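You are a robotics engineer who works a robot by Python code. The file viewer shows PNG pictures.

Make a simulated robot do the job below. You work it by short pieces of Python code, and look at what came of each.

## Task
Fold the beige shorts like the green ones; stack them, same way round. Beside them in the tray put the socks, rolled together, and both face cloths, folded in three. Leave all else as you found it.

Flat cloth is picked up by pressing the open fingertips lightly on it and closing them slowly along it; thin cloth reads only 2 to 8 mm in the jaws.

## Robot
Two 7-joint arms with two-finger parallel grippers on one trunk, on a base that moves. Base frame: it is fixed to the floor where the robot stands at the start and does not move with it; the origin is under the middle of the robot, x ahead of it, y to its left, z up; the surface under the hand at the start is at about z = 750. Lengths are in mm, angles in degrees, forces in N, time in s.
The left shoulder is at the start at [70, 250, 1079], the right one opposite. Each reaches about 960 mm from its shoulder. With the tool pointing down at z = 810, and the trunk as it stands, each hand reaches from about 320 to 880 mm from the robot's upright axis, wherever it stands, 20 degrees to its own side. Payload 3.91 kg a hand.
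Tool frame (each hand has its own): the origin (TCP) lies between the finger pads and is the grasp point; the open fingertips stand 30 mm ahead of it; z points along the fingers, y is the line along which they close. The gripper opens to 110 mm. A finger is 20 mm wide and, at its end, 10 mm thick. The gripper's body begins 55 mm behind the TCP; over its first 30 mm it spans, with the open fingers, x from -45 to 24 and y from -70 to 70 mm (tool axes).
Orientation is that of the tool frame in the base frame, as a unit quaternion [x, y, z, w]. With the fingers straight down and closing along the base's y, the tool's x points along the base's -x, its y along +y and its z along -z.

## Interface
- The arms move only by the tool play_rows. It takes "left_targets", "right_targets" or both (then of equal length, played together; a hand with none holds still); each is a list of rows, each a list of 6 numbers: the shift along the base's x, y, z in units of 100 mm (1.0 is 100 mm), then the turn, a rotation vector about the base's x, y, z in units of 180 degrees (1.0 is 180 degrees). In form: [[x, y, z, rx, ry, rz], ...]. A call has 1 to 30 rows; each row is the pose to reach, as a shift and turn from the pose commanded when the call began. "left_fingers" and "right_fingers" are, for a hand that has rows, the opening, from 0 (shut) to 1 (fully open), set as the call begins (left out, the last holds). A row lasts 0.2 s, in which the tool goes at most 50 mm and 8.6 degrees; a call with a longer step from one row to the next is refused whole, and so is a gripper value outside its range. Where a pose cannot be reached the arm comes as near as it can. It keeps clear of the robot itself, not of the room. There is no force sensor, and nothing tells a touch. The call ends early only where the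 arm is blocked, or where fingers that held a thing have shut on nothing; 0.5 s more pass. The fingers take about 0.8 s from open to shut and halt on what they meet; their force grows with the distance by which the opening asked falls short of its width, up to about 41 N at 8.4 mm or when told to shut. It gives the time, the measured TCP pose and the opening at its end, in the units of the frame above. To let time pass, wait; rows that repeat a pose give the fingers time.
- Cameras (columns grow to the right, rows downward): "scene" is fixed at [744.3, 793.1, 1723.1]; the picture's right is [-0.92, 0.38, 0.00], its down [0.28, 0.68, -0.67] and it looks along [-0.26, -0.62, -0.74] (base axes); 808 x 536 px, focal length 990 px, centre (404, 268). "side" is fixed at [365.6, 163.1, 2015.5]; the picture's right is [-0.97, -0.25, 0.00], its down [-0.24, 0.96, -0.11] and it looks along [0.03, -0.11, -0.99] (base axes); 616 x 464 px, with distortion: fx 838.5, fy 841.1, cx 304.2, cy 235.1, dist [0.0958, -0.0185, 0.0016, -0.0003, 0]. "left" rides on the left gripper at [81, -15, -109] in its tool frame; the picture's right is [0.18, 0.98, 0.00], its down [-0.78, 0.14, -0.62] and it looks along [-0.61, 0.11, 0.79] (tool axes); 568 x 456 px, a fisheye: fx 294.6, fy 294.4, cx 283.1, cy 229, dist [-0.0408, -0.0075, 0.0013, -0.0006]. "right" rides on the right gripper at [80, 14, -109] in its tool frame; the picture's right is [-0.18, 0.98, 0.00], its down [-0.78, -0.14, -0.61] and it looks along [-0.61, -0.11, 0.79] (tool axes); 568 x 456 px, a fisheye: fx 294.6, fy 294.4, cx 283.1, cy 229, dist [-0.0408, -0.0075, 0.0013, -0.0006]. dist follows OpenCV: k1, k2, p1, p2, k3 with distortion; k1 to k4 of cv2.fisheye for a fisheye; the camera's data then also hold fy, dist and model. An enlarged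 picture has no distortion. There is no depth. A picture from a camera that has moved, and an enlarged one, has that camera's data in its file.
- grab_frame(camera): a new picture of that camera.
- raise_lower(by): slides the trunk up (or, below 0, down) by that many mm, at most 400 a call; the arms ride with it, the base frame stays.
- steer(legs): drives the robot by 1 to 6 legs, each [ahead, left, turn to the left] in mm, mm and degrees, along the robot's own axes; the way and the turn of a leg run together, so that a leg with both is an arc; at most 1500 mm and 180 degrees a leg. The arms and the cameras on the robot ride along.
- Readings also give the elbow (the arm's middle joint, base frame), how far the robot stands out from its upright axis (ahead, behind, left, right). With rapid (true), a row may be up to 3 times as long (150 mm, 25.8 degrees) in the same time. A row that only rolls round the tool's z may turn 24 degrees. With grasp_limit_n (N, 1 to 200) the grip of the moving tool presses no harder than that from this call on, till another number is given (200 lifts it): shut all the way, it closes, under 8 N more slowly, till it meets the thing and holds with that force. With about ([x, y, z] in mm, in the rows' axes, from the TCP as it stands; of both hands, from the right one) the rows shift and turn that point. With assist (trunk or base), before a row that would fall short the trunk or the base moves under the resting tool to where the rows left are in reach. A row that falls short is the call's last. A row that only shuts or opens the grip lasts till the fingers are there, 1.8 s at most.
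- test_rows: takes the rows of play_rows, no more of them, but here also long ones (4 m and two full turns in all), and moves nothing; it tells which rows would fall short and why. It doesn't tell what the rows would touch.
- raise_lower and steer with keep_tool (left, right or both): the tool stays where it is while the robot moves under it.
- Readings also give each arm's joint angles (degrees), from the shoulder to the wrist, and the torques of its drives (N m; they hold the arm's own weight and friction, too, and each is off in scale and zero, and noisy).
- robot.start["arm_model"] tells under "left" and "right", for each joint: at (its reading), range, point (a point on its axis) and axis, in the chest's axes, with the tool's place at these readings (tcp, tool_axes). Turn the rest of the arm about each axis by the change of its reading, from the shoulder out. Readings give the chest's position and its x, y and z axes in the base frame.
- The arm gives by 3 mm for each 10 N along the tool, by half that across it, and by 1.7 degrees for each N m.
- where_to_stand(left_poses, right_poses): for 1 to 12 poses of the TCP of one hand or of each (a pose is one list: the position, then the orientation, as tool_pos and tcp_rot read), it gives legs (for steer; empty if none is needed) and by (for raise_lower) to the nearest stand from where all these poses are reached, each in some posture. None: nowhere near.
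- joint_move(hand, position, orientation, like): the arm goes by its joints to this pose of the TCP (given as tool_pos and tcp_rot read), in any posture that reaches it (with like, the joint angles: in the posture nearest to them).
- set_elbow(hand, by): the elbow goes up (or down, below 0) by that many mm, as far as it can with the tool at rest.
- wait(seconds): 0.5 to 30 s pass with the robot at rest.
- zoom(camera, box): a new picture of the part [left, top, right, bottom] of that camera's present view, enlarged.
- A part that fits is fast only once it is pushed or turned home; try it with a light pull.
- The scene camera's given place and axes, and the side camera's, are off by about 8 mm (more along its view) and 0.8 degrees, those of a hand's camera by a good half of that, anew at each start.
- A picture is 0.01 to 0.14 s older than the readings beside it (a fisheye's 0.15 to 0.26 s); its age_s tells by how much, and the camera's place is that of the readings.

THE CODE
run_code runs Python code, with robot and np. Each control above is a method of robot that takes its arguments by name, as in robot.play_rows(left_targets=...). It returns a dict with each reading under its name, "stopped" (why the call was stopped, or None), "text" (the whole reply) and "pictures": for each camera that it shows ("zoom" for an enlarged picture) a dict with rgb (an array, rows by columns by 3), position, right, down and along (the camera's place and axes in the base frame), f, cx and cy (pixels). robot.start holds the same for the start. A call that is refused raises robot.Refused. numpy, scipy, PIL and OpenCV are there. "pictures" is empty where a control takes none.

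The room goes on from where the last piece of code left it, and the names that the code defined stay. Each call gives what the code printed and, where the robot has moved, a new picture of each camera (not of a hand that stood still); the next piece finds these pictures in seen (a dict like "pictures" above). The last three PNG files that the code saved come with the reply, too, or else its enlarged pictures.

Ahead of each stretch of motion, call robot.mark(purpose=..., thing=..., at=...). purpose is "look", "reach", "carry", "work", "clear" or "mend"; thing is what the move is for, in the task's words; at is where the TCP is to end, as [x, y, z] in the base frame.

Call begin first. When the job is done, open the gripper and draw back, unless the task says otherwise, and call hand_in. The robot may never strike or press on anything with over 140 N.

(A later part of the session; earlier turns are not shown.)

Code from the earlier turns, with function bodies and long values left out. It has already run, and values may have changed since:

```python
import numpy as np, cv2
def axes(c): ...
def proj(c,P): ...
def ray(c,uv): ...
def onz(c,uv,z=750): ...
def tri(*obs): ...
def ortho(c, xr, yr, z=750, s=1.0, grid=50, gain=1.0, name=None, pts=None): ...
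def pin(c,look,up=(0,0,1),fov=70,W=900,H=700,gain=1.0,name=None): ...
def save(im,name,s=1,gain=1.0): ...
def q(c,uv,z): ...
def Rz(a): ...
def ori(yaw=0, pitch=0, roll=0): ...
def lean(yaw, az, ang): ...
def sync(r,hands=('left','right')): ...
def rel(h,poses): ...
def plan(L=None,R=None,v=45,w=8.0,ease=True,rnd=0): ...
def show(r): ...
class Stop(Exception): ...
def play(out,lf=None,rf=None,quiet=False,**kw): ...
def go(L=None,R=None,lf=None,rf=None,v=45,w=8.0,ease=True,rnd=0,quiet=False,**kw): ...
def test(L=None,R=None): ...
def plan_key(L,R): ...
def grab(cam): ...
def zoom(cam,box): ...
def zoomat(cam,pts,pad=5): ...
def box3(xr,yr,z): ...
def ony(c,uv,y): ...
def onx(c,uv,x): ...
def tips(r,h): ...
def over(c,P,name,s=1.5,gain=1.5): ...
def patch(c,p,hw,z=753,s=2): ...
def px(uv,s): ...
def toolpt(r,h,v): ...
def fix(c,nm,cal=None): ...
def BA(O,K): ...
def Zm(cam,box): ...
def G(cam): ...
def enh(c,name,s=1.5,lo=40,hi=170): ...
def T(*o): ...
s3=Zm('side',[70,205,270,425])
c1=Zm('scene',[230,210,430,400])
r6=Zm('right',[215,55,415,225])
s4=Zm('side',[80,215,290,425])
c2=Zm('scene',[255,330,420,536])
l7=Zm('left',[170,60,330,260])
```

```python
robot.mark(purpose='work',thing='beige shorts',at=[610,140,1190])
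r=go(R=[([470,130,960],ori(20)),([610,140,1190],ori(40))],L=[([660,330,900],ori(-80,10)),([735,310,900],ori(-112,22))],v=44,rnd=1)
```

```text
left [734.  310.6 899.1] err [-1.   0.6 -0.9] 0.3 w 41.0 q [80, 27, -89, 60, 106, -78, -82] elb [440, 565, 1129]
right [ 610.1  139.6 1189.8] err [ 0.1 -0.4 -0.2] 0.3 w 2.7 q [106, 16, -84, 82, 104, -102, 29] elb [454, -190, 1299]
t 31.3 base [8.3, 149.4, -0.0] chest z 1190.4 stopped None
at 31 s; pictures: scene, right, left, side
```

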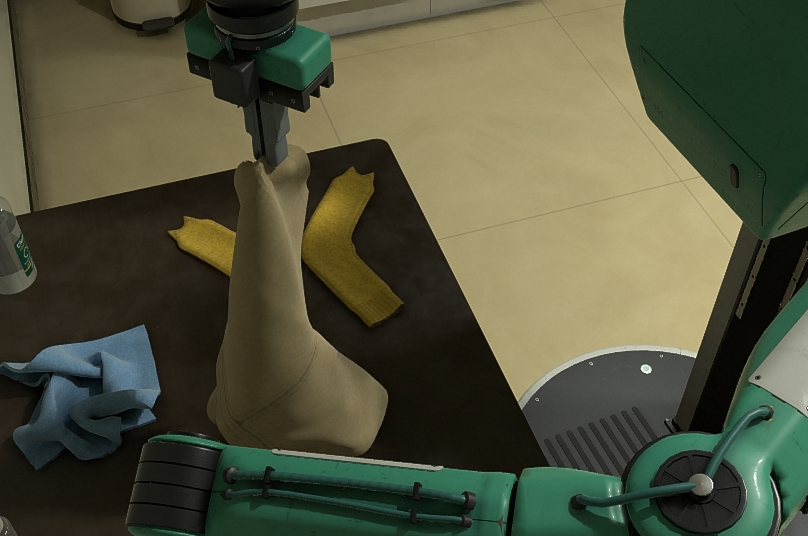

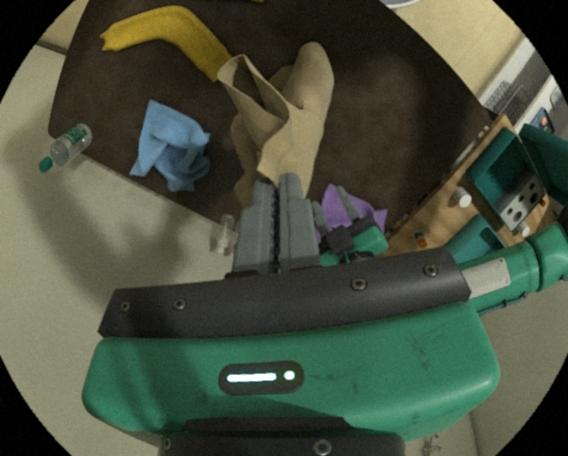

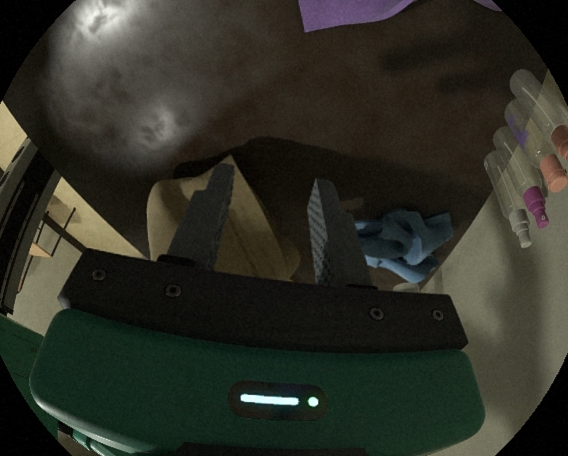

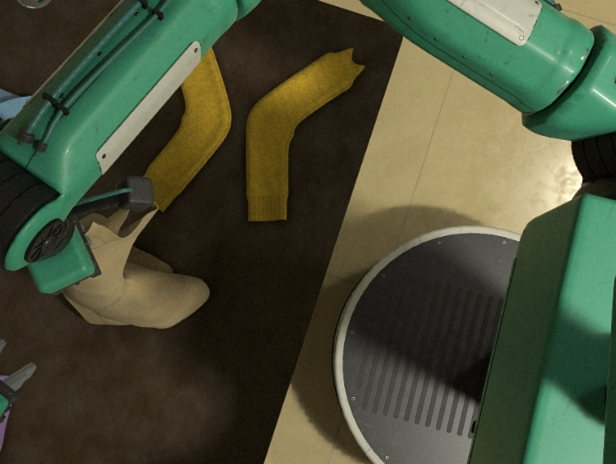

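```python
c3=Zm('scene',[180,140,420,470]); enh(c3,'a.png',1.5,5,130)
l8=Zm('left',[135,140,320,295]); enh(l8,'b.png',1.7,0,110)
r7=Zm('right',[205,30,345,215]); enh(r7,'c.png',1.7,5,150)
```

```text
at 37 s; pictures: a.png, b.png, c.png
```

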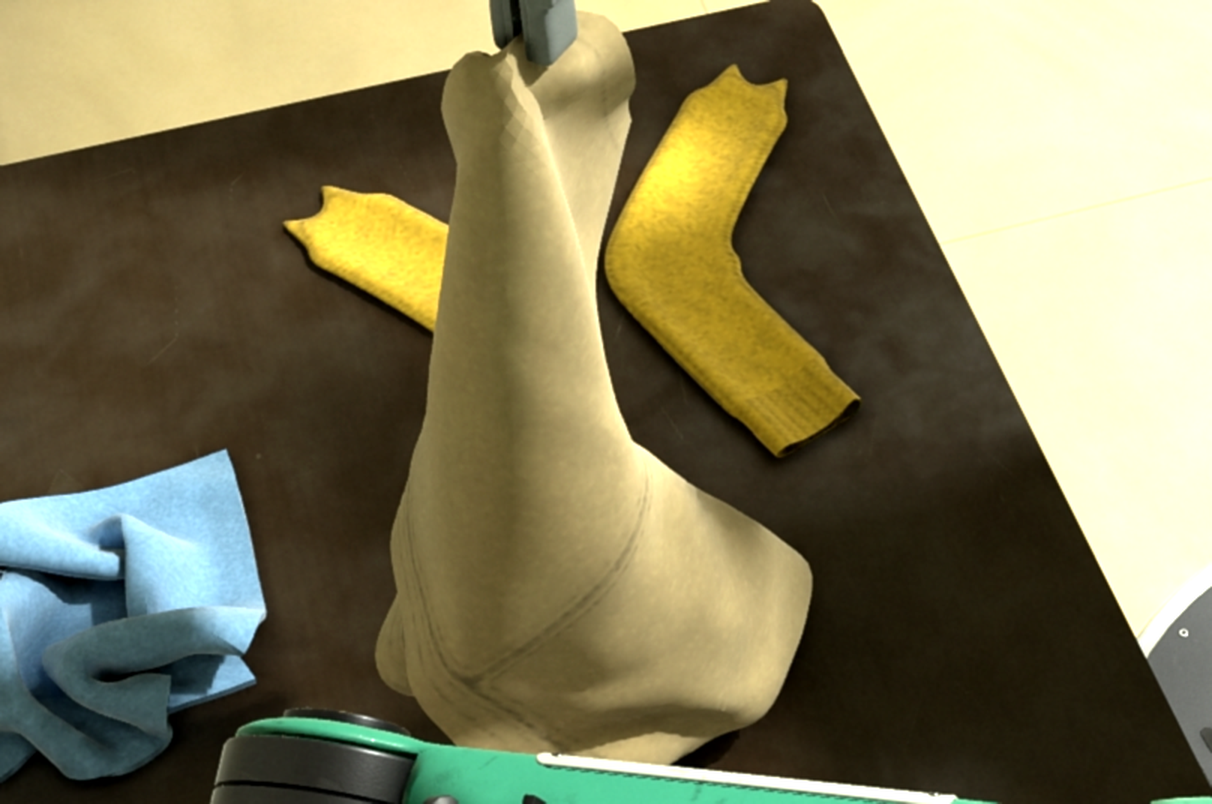

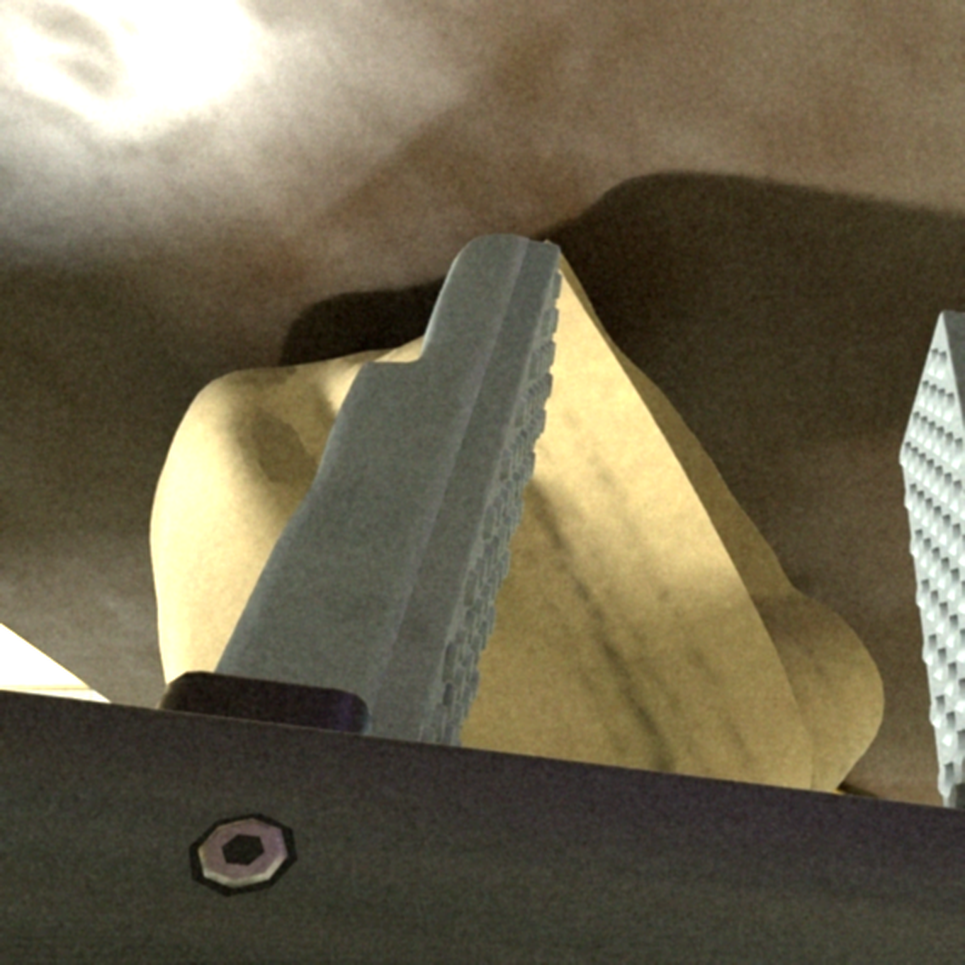

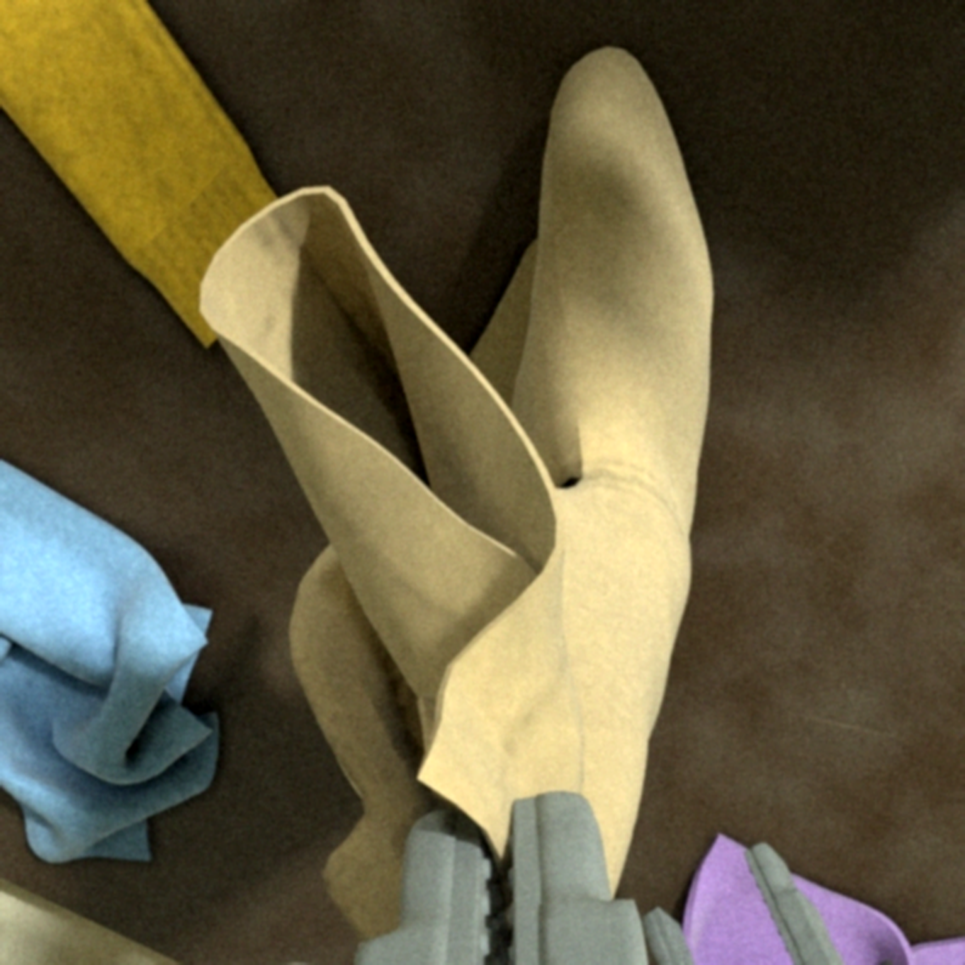

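```python
for a in [(395,520),(410,490),(425,430),(378,660)]:
    for b in [(290,620),(330,545),(360,810),(325,880)]:
        print(a,b,T((c3,a,1.5),(r7,b,1.7)))
print('crotch',T((c3,(632,440),1.5),(r7,(570,483),1.7)))
print('leg fold',T((c3,(810,575),1.5),(r7,(610,47),1.7)))
s5=Zm('side',[40,180,220,340]); enh(s5,'a.png',1.6,5,150)
c4=Zm('scene',[195,310,285,440]); enh(c4,'b.png',1.6,5,110)
```

```text
(395, 520) (290, 620) (array([700., 106., 888.]), [5.7, 5.7])
(395, 520) (330, 545) (array([688., 102., 872.]), [7.6, 7.6])
(395, 520) (360, 810) (array([710., 153., 954.]), [14.4, 14.4])
(395, 520) (325, 880) (array([718., 157., 972.]), [25.1, 25.1])
(410, 490) (290, 620) (array([691., 106., 906.]), [6.7, 6.7])
(410, 490) (330, 545) (array([680., 103., 891.]), [6.0, 6.0])
(410, 490) (360, 810) (array([702., 151., 968.]), [15.0, 15.0])
(410, 490) (325, 880) (array([710., 155., 985.]), [25.2, 25.2])
(425, 430) (290, 620) (array([679., 105., 940.]), [5.7, 5.7])
(425, 430) (330, 545) (array([668., 102., 926.]), [6.0, 6.0])
(425, 430) (360, 810) (array([689., 147., 995.]), [13.3, 13.3])
(425, 430) (325, 880) (array([ 697.,  150., 1009.]), [22.8, 22.8])
(378, 660) (290, 620) (array([728., 110., 805.]), [12.3, 12.3])
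(378, 660) (330, 545) (array([714., 105., 783.]), [3.7, 3.7])
(378, 660) (360, 810) (array([738., 165., 891.]), [21.9, 21.9])
(378, 660) (325, 880) (array([746., 170., 914.]), [34.3, 34.3])
crotch (array([601., 157., 952.]), [5.1, 5.1])
leg fold (array([511., 124., 771.]), [3.9, 3.9])
at 37 s; pictures: a.png, b.png
```

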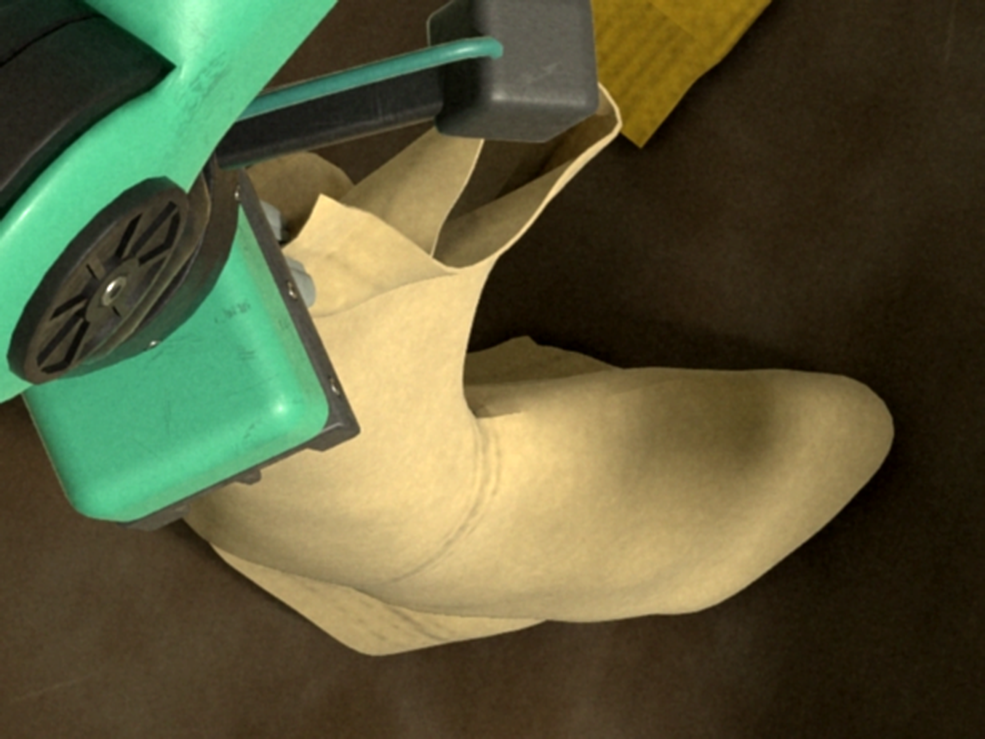

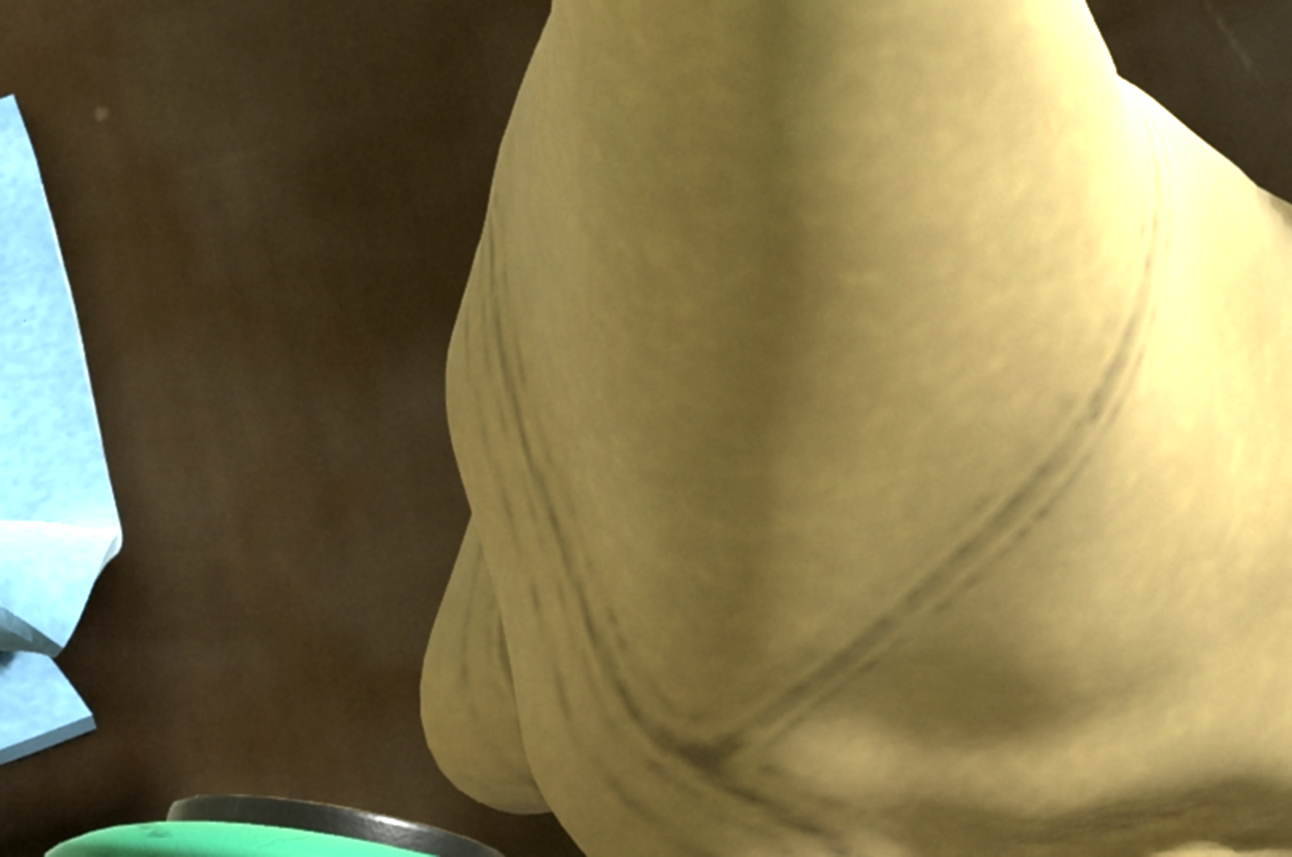

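```python
Rt=[([570,140,1260],ori(85)),([530,140,1290],ori(150))]; Lt=[([660,380,960],ori(-100,38)),([540,410,1020],ori(-90,55))]
t=test(L=Lt,R=Rt)
if t.get('every row is in reach'):
    robot.mark(purpose='reach',thing='beige shorts',at=[540,410,1020])
    r=go(R=Rt,L=Lt,lf=0.7,v=40,w=7,rnd=1)
```

```text
every row is in reach
at 37 s; pictures: scene, side
```

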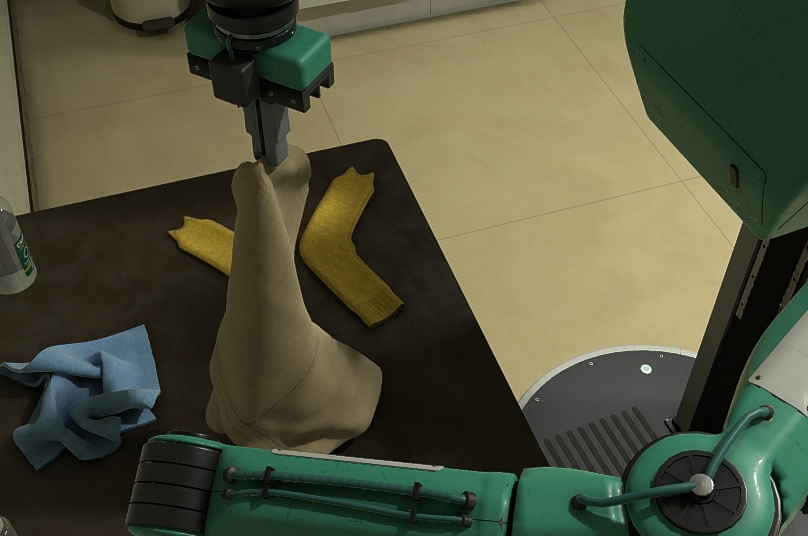

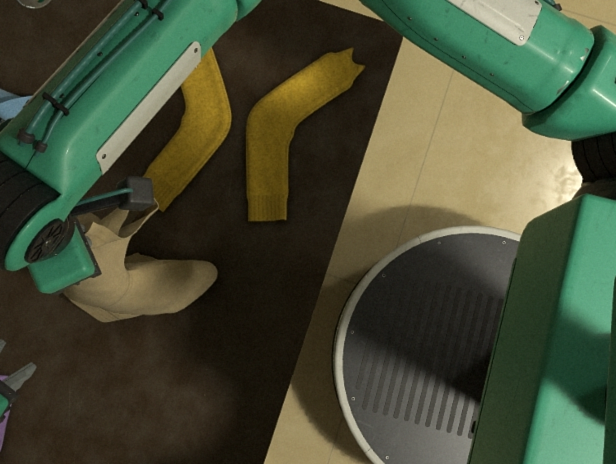

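```python
robot.mark(purpose='reach',thing='beige shorts',at=[540,410,1020])
r=go(R=Rt,L=Lt,lf=0.7,v=40,w=7,rnd=1)
```

```text
left [ 539.   410.4 1019.3] err [-1.   0.4 -0.7] 0.3 w 77.0 q [70, 70, -74, 108, 132, -60, -68] elb [227, 771, 1141]
right [ 529.6  140.1 1289.9] err [-0.4  0.1 -0.1] 0.3 w 2.7 q [121, 18, -87, 88, 119, -103, -76] elb [411, -202, 1390]
t 41.8 base [8.3, 149.4, -0.0] chest z 1189.3 stopped None
at 42 s; pictures: scene, right, left, side
```

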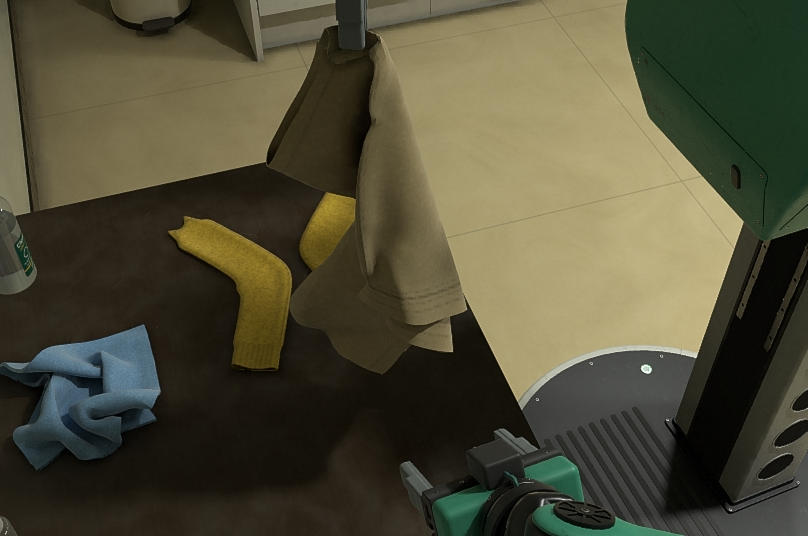

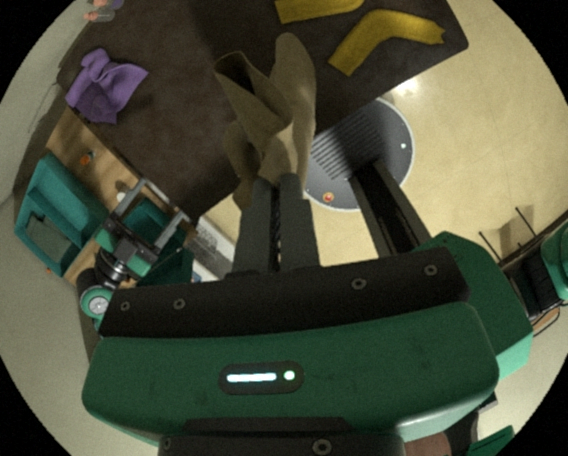

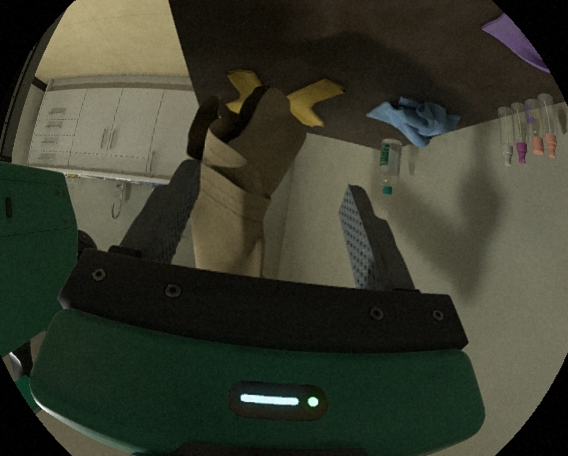

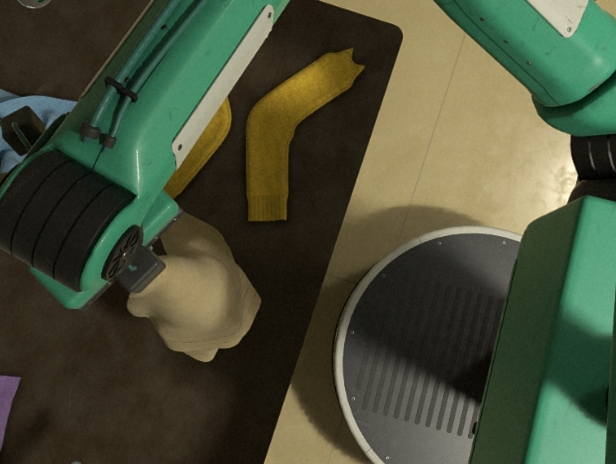

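```python
c5=Zm('scene',[255,15,485,385]); enh(c5,'a.png',1.7,5,130)
l9=Zm('left',[160,75,330,285]); enh(l9['rgb'][::-1,::-1],'b.png',1.7,0,120)
s6=Zm('side',[115,205,285,375]); enh(s6,'c.png',1.6,5,150)
```

```text
at 48 s; pictures: a.png, b.png, c.png
```

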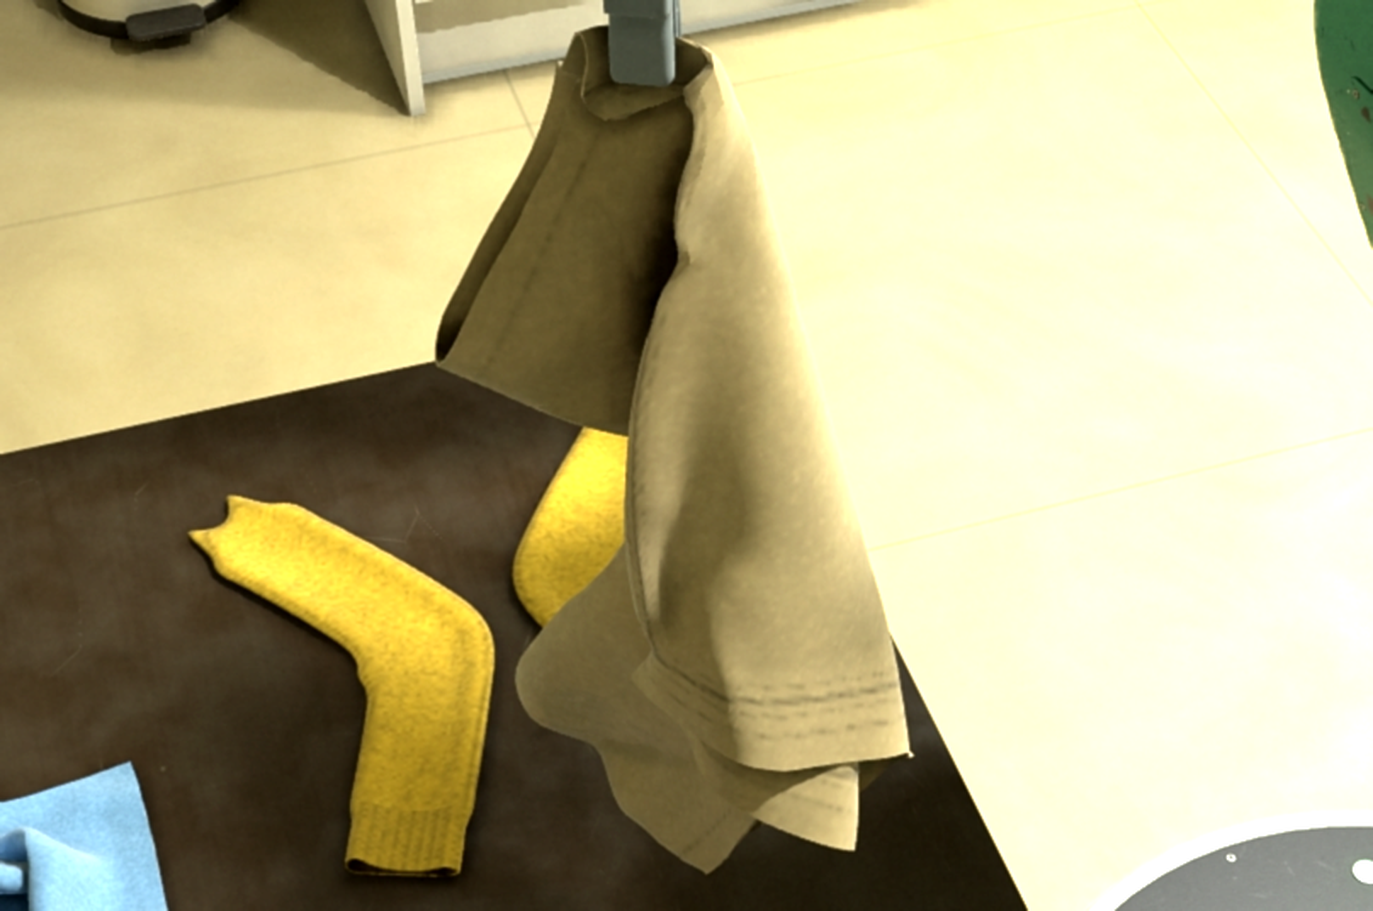

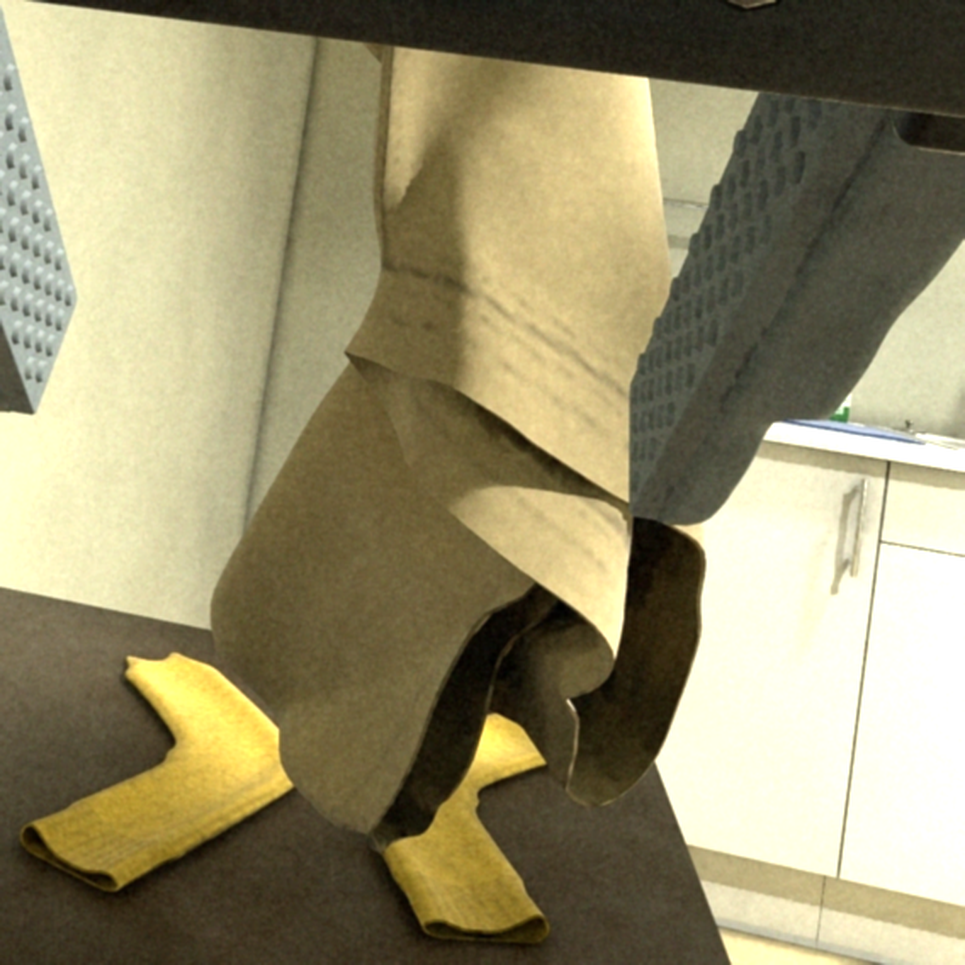

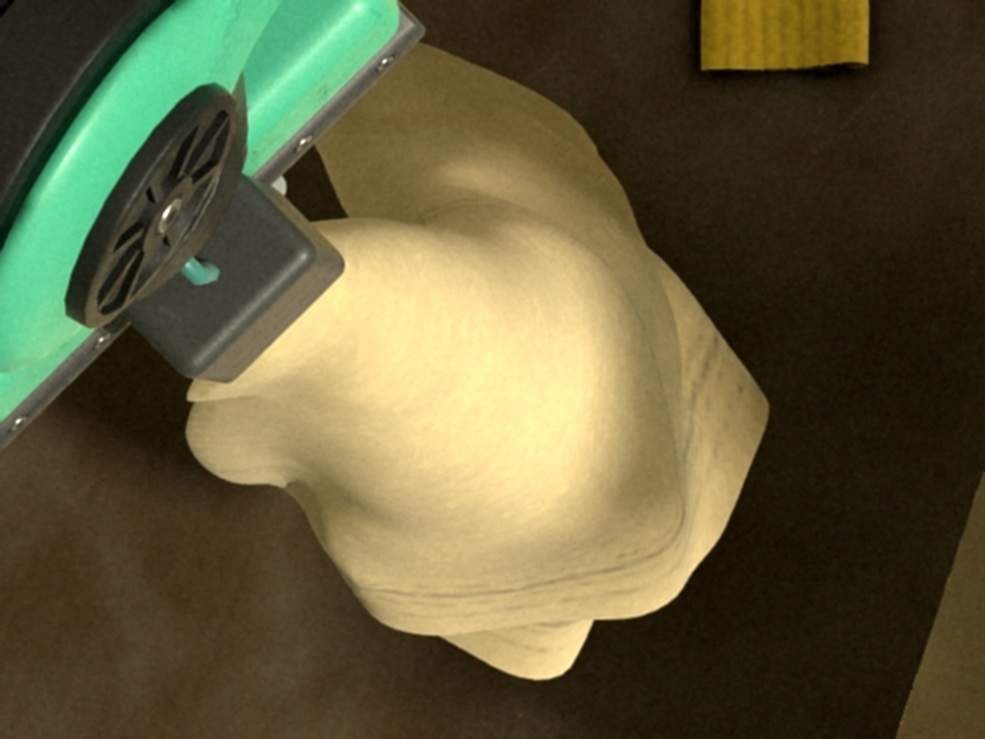

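```python
def fl(uv,s=1.7,N=568): return (N*s-1-uv[0],N*s-1-uv[1])
print('W2',T((c5,(634,676),1.7),(l9,fl((346,353)),1.7)))
print('band seam',T((c5,(652,652),1.7),(l9,fl((383,268)),1.7)))
print('band bend',T((c5,(728,699),1.7),(l9,fl((465,287)),1.7)))
print('edge bend',T((c5,(738,762),1.7),(l9,fl((465,395)),1.7)))
print('hip',T((c5,(627,520),1.7),(l9,fl((385,60)),1.7)))
print('low corner',T((c5,(708,872),1.7),(l9,fl((372,835)),1.7)))
print(onz(s6,px((380,625),1.6),950),onz(s6,px((770,410),1.6),900))
```

```text
W2 (array([554., 172., 997.]), [3.9, 3.9])
band seam (array([ 548.,  186., 1025.]), [6.3, 6.3])
band bend (array([ 526.,  217., 1022.]), [8.7, 8.7])
edge bend (array([524., 225., 992.]), [10.3, 10.3])
hip (array([ 555.,  179., 1091.]), [3.7, 3.7])
low corner (array([525., 168., 849.]), [4.3, 4.3])
[519.15900835 231.11457551 950.        ] [429.71216126 142.85008956 900.        ]
at 48 s; pictures: none, as the robot has not moved
```

```python
Rt=[([465,150,1290],ori(228))]; Lt=[([540,290,1025],ori(-135,75))]
t=test(L=Lt,R=Rt)
if 'every row' in t['text']:
    robot.mark(purpose='reach',thing='beige shorts',at=[540,290,1025])
    r=go(R=Rt,L=Lt,lf=0.6,v=40,w=6)
    c6=Zm('scene',[300,15,560,400]); enh(c6,'a.png',1.7,5,130)
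    l10=Zm('left',[170,30,390,290]); enh(l10['rgb'][::-1,::-1],'b.png',1.7,0,120)
```

```text
every row is in reach
left [ 539.   290.3 1024.4] err [-1.   0.3 -0.6] 0.3 w 65.9 q [68, 41, -74, 85, 148, -94, -91] elb [374, 650, 1079]
right [ 465.3  149.5 1289.5] err [ 0.3 -0.5 -0.5] 0.4 w 2.7 q [119, 18, -80, 97, 121, -104, -142] elb [415, -205, 1380]
t 53.3 base [8.3, 149.4, -0.0] chest z 1189.2 stopped None
at 54 s; pictures: scene, right, left, side, a.png, b.png
```

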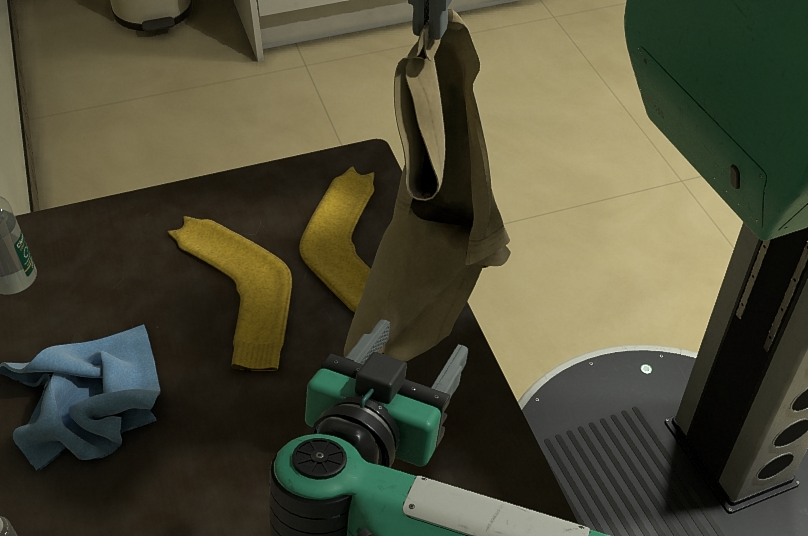

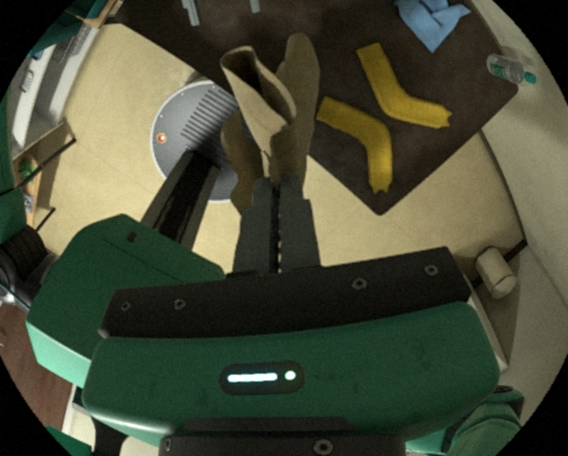

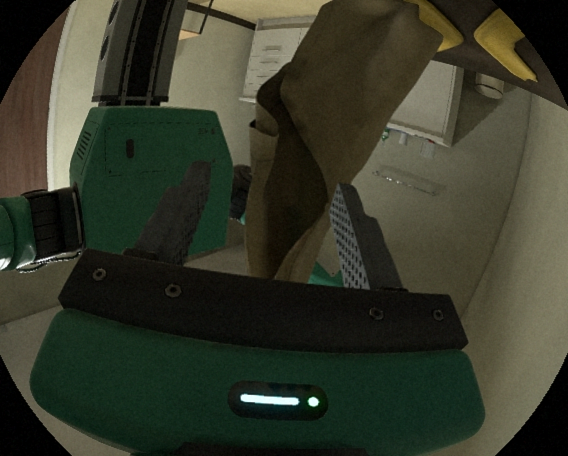

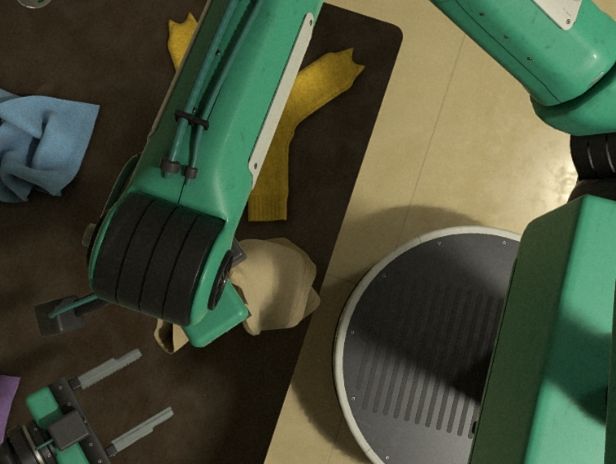

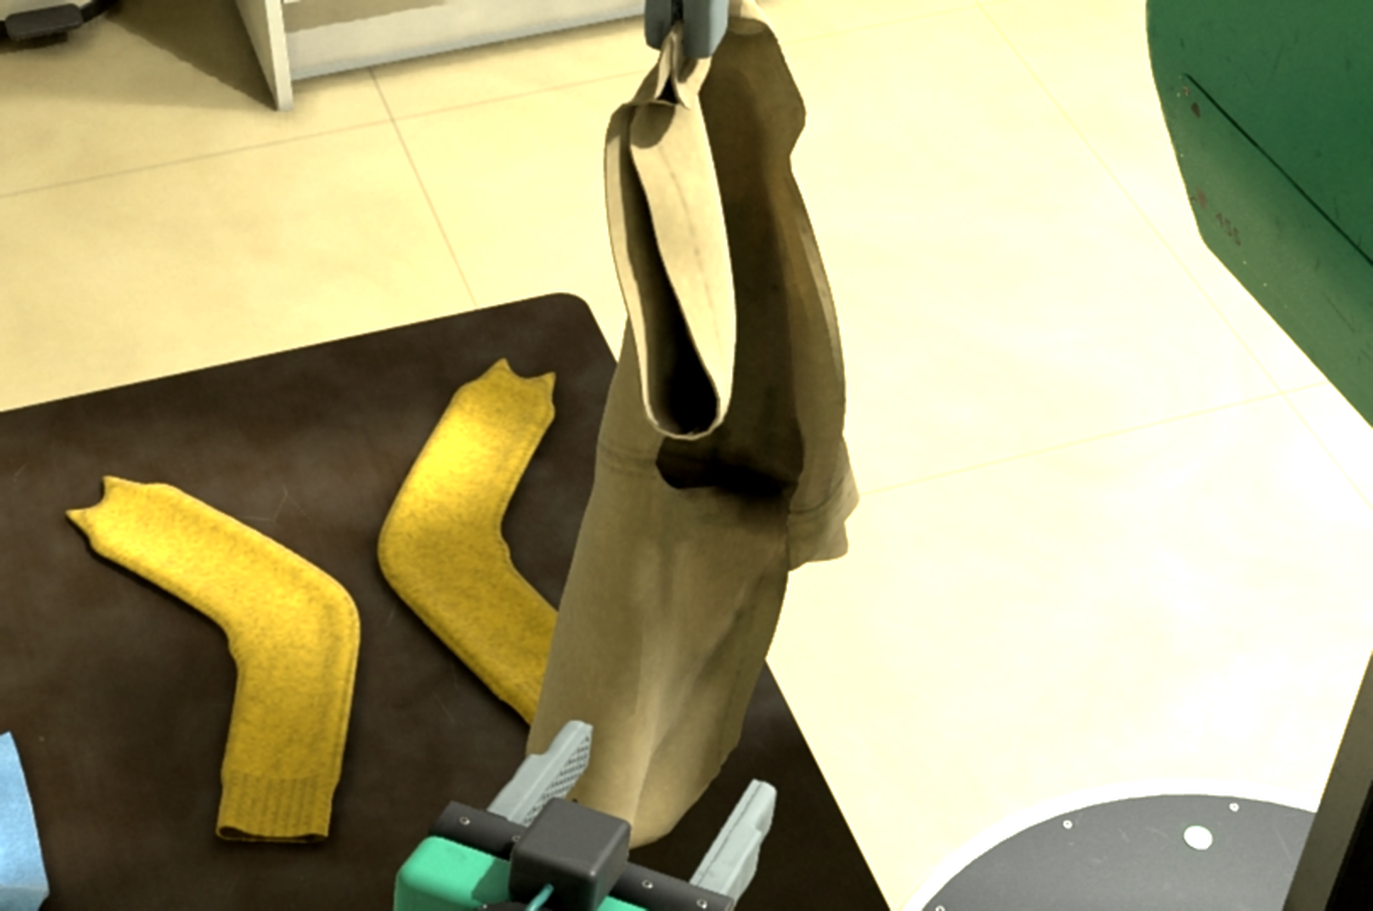

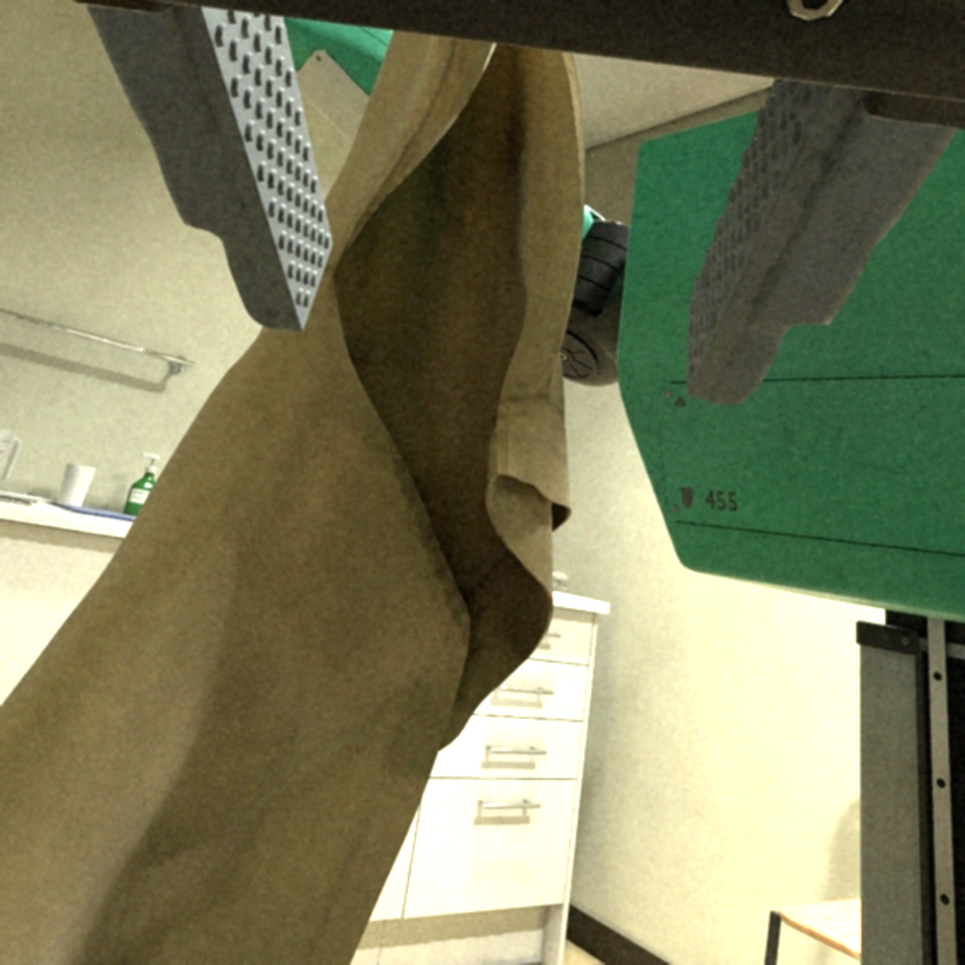

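```python
c7=Zm('scene',[430,170,540,300]); enh(c7,'a.png',1.7,5,100)
l11=Zm('left',[225,85,325,215]); enh(l11['rgb'][::-1,::-1],'b.png',1.7,0,90)
s7=Zm('side',[205,225,335,355]); enh(s7,'c.png',1.6,5,150)
print('W2',T((c6,(790,570),1.7),(l10,fl((497,477)),1.7)))
```

```text
W2 (array([ 427.,  179., 1000.]), [1.5, 1.5])
at 57 s; pictures: a.png, b.png, c.png
```

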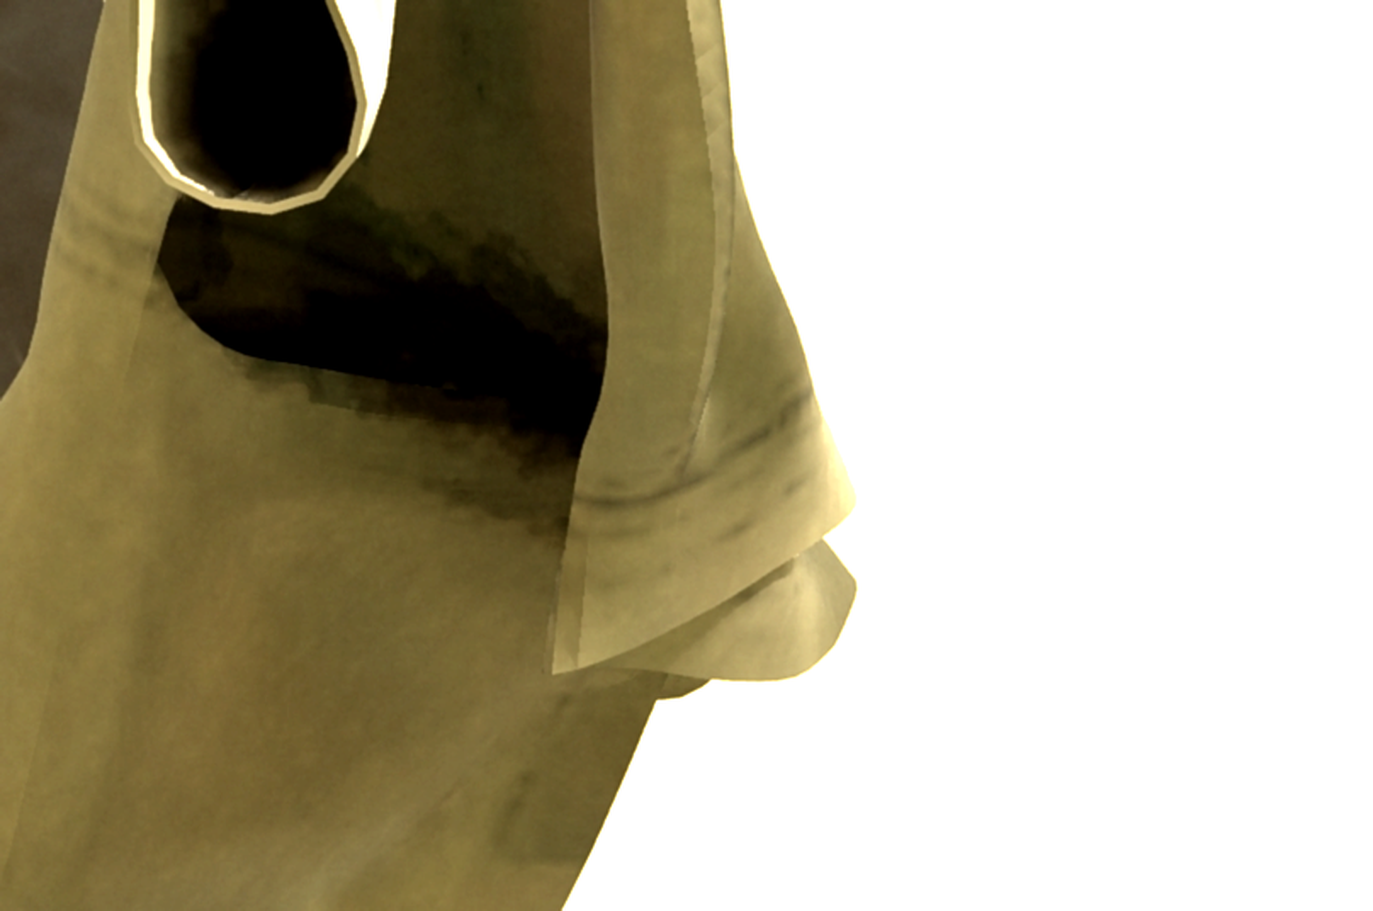

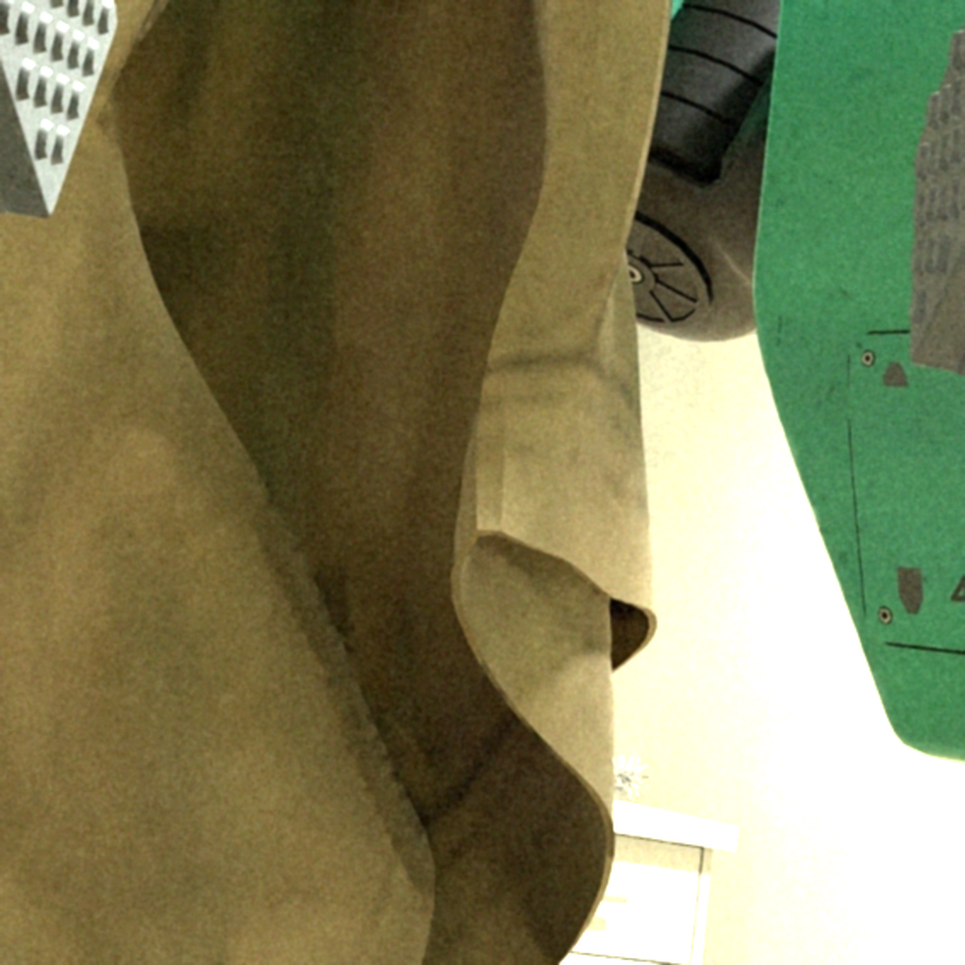

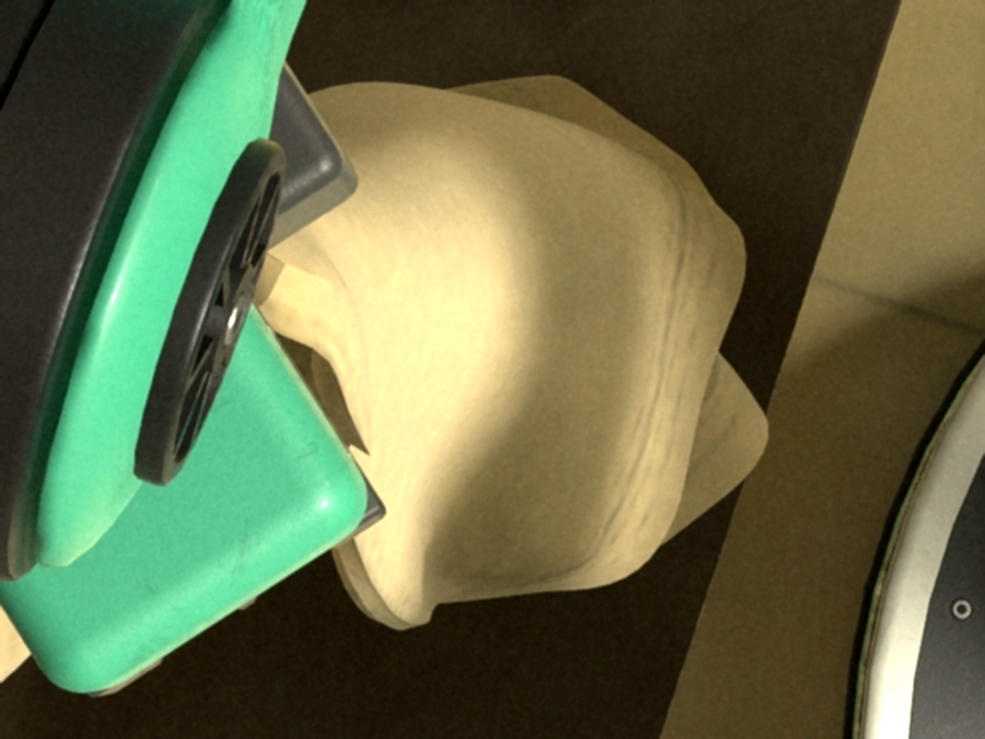

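```python
W2,e=T((c7,(556,672),1.7),(l11,fl((487,533)),1.7)); print(W2,e)
print(T((c7,(575,497),1.7),(l11,fl((487,370)),1.7)))
print(T((c7,(855,505),1.7),(l11,fl((655,620)),1.7),(s7,(635,570),1.6)))
Rg=ori(-143,80); zt=Rg.apply([0,0,1])
g=W2+np.array([0,0,20])+zt*2
print(g,zt)
Lt=[(g-zt*70,Rg),g]
t=test(L=Lt)
```

```text
[ 439.  191. 1000.] [0.4, 0.4]
(array([ 432.,  179., 1023.]), [1.0, 1.0])
(array([380., 168., 995.]), [3.5, 2.3, 2.6])
[ 437.42699512  189.8146558  1019.65270364] [-0.78650244 -0.5926721  -0.17364818]
every row is in reach
at 57 s; pictures: scene, side
```

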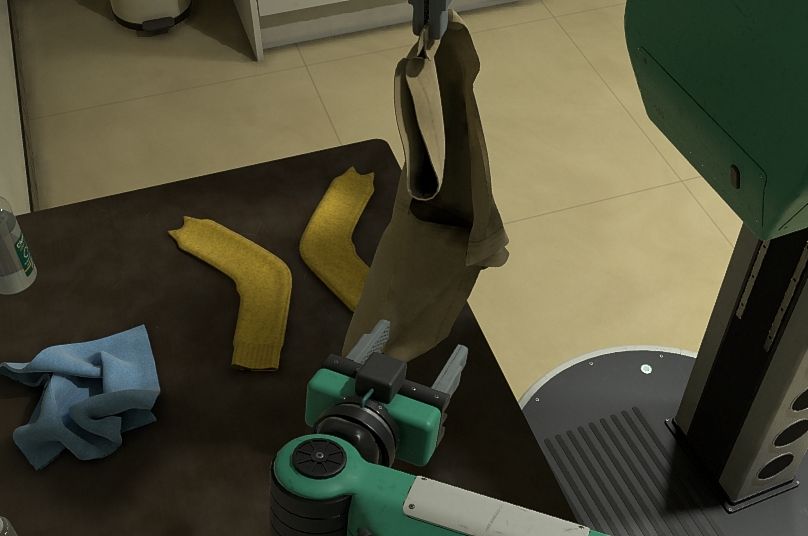

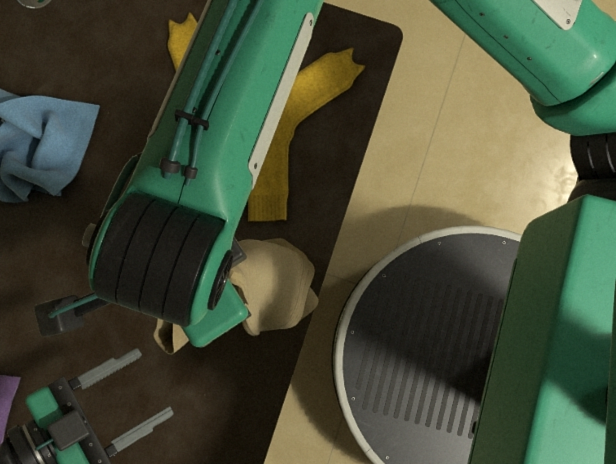

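```python
g=np.array([431,182,1018.])
robot.mark(purpose='reach',thing='beige shorts',at=list(g))
r=go(L=[(g-zt*65,Rg),g],lf=0.5,v=[35,25])
l12=Zm('left',[200,90,360,270]); enh(l12['rgb'][::-1,::-1],'a.png',1.5,0,90)
c8=Zm('scene',[410,190,540,330]); enh(c8,'b.png',1.4,5,110)
```

```text
left [ 430.1  182.6 1017.9] err [-0.9  0.6 -0.1] 0.2 w 55.0 q [62, 34, -72, 100, 146, -83, -84] elb [383, 610, 1032]
right [ 465.2  149.1 1289.5] err [ 0.2 -0.9 -0.5] 0.4 w 2.7 q [119, 18, -80, 97, 121, -104, -142] elb [415, -206, 1380]
t 59.7 base [8.3, 149.4, -0.0] chest z 1189.7 stopped None
at 60 s; pictures: scene, left, side, a.png, b.png
```

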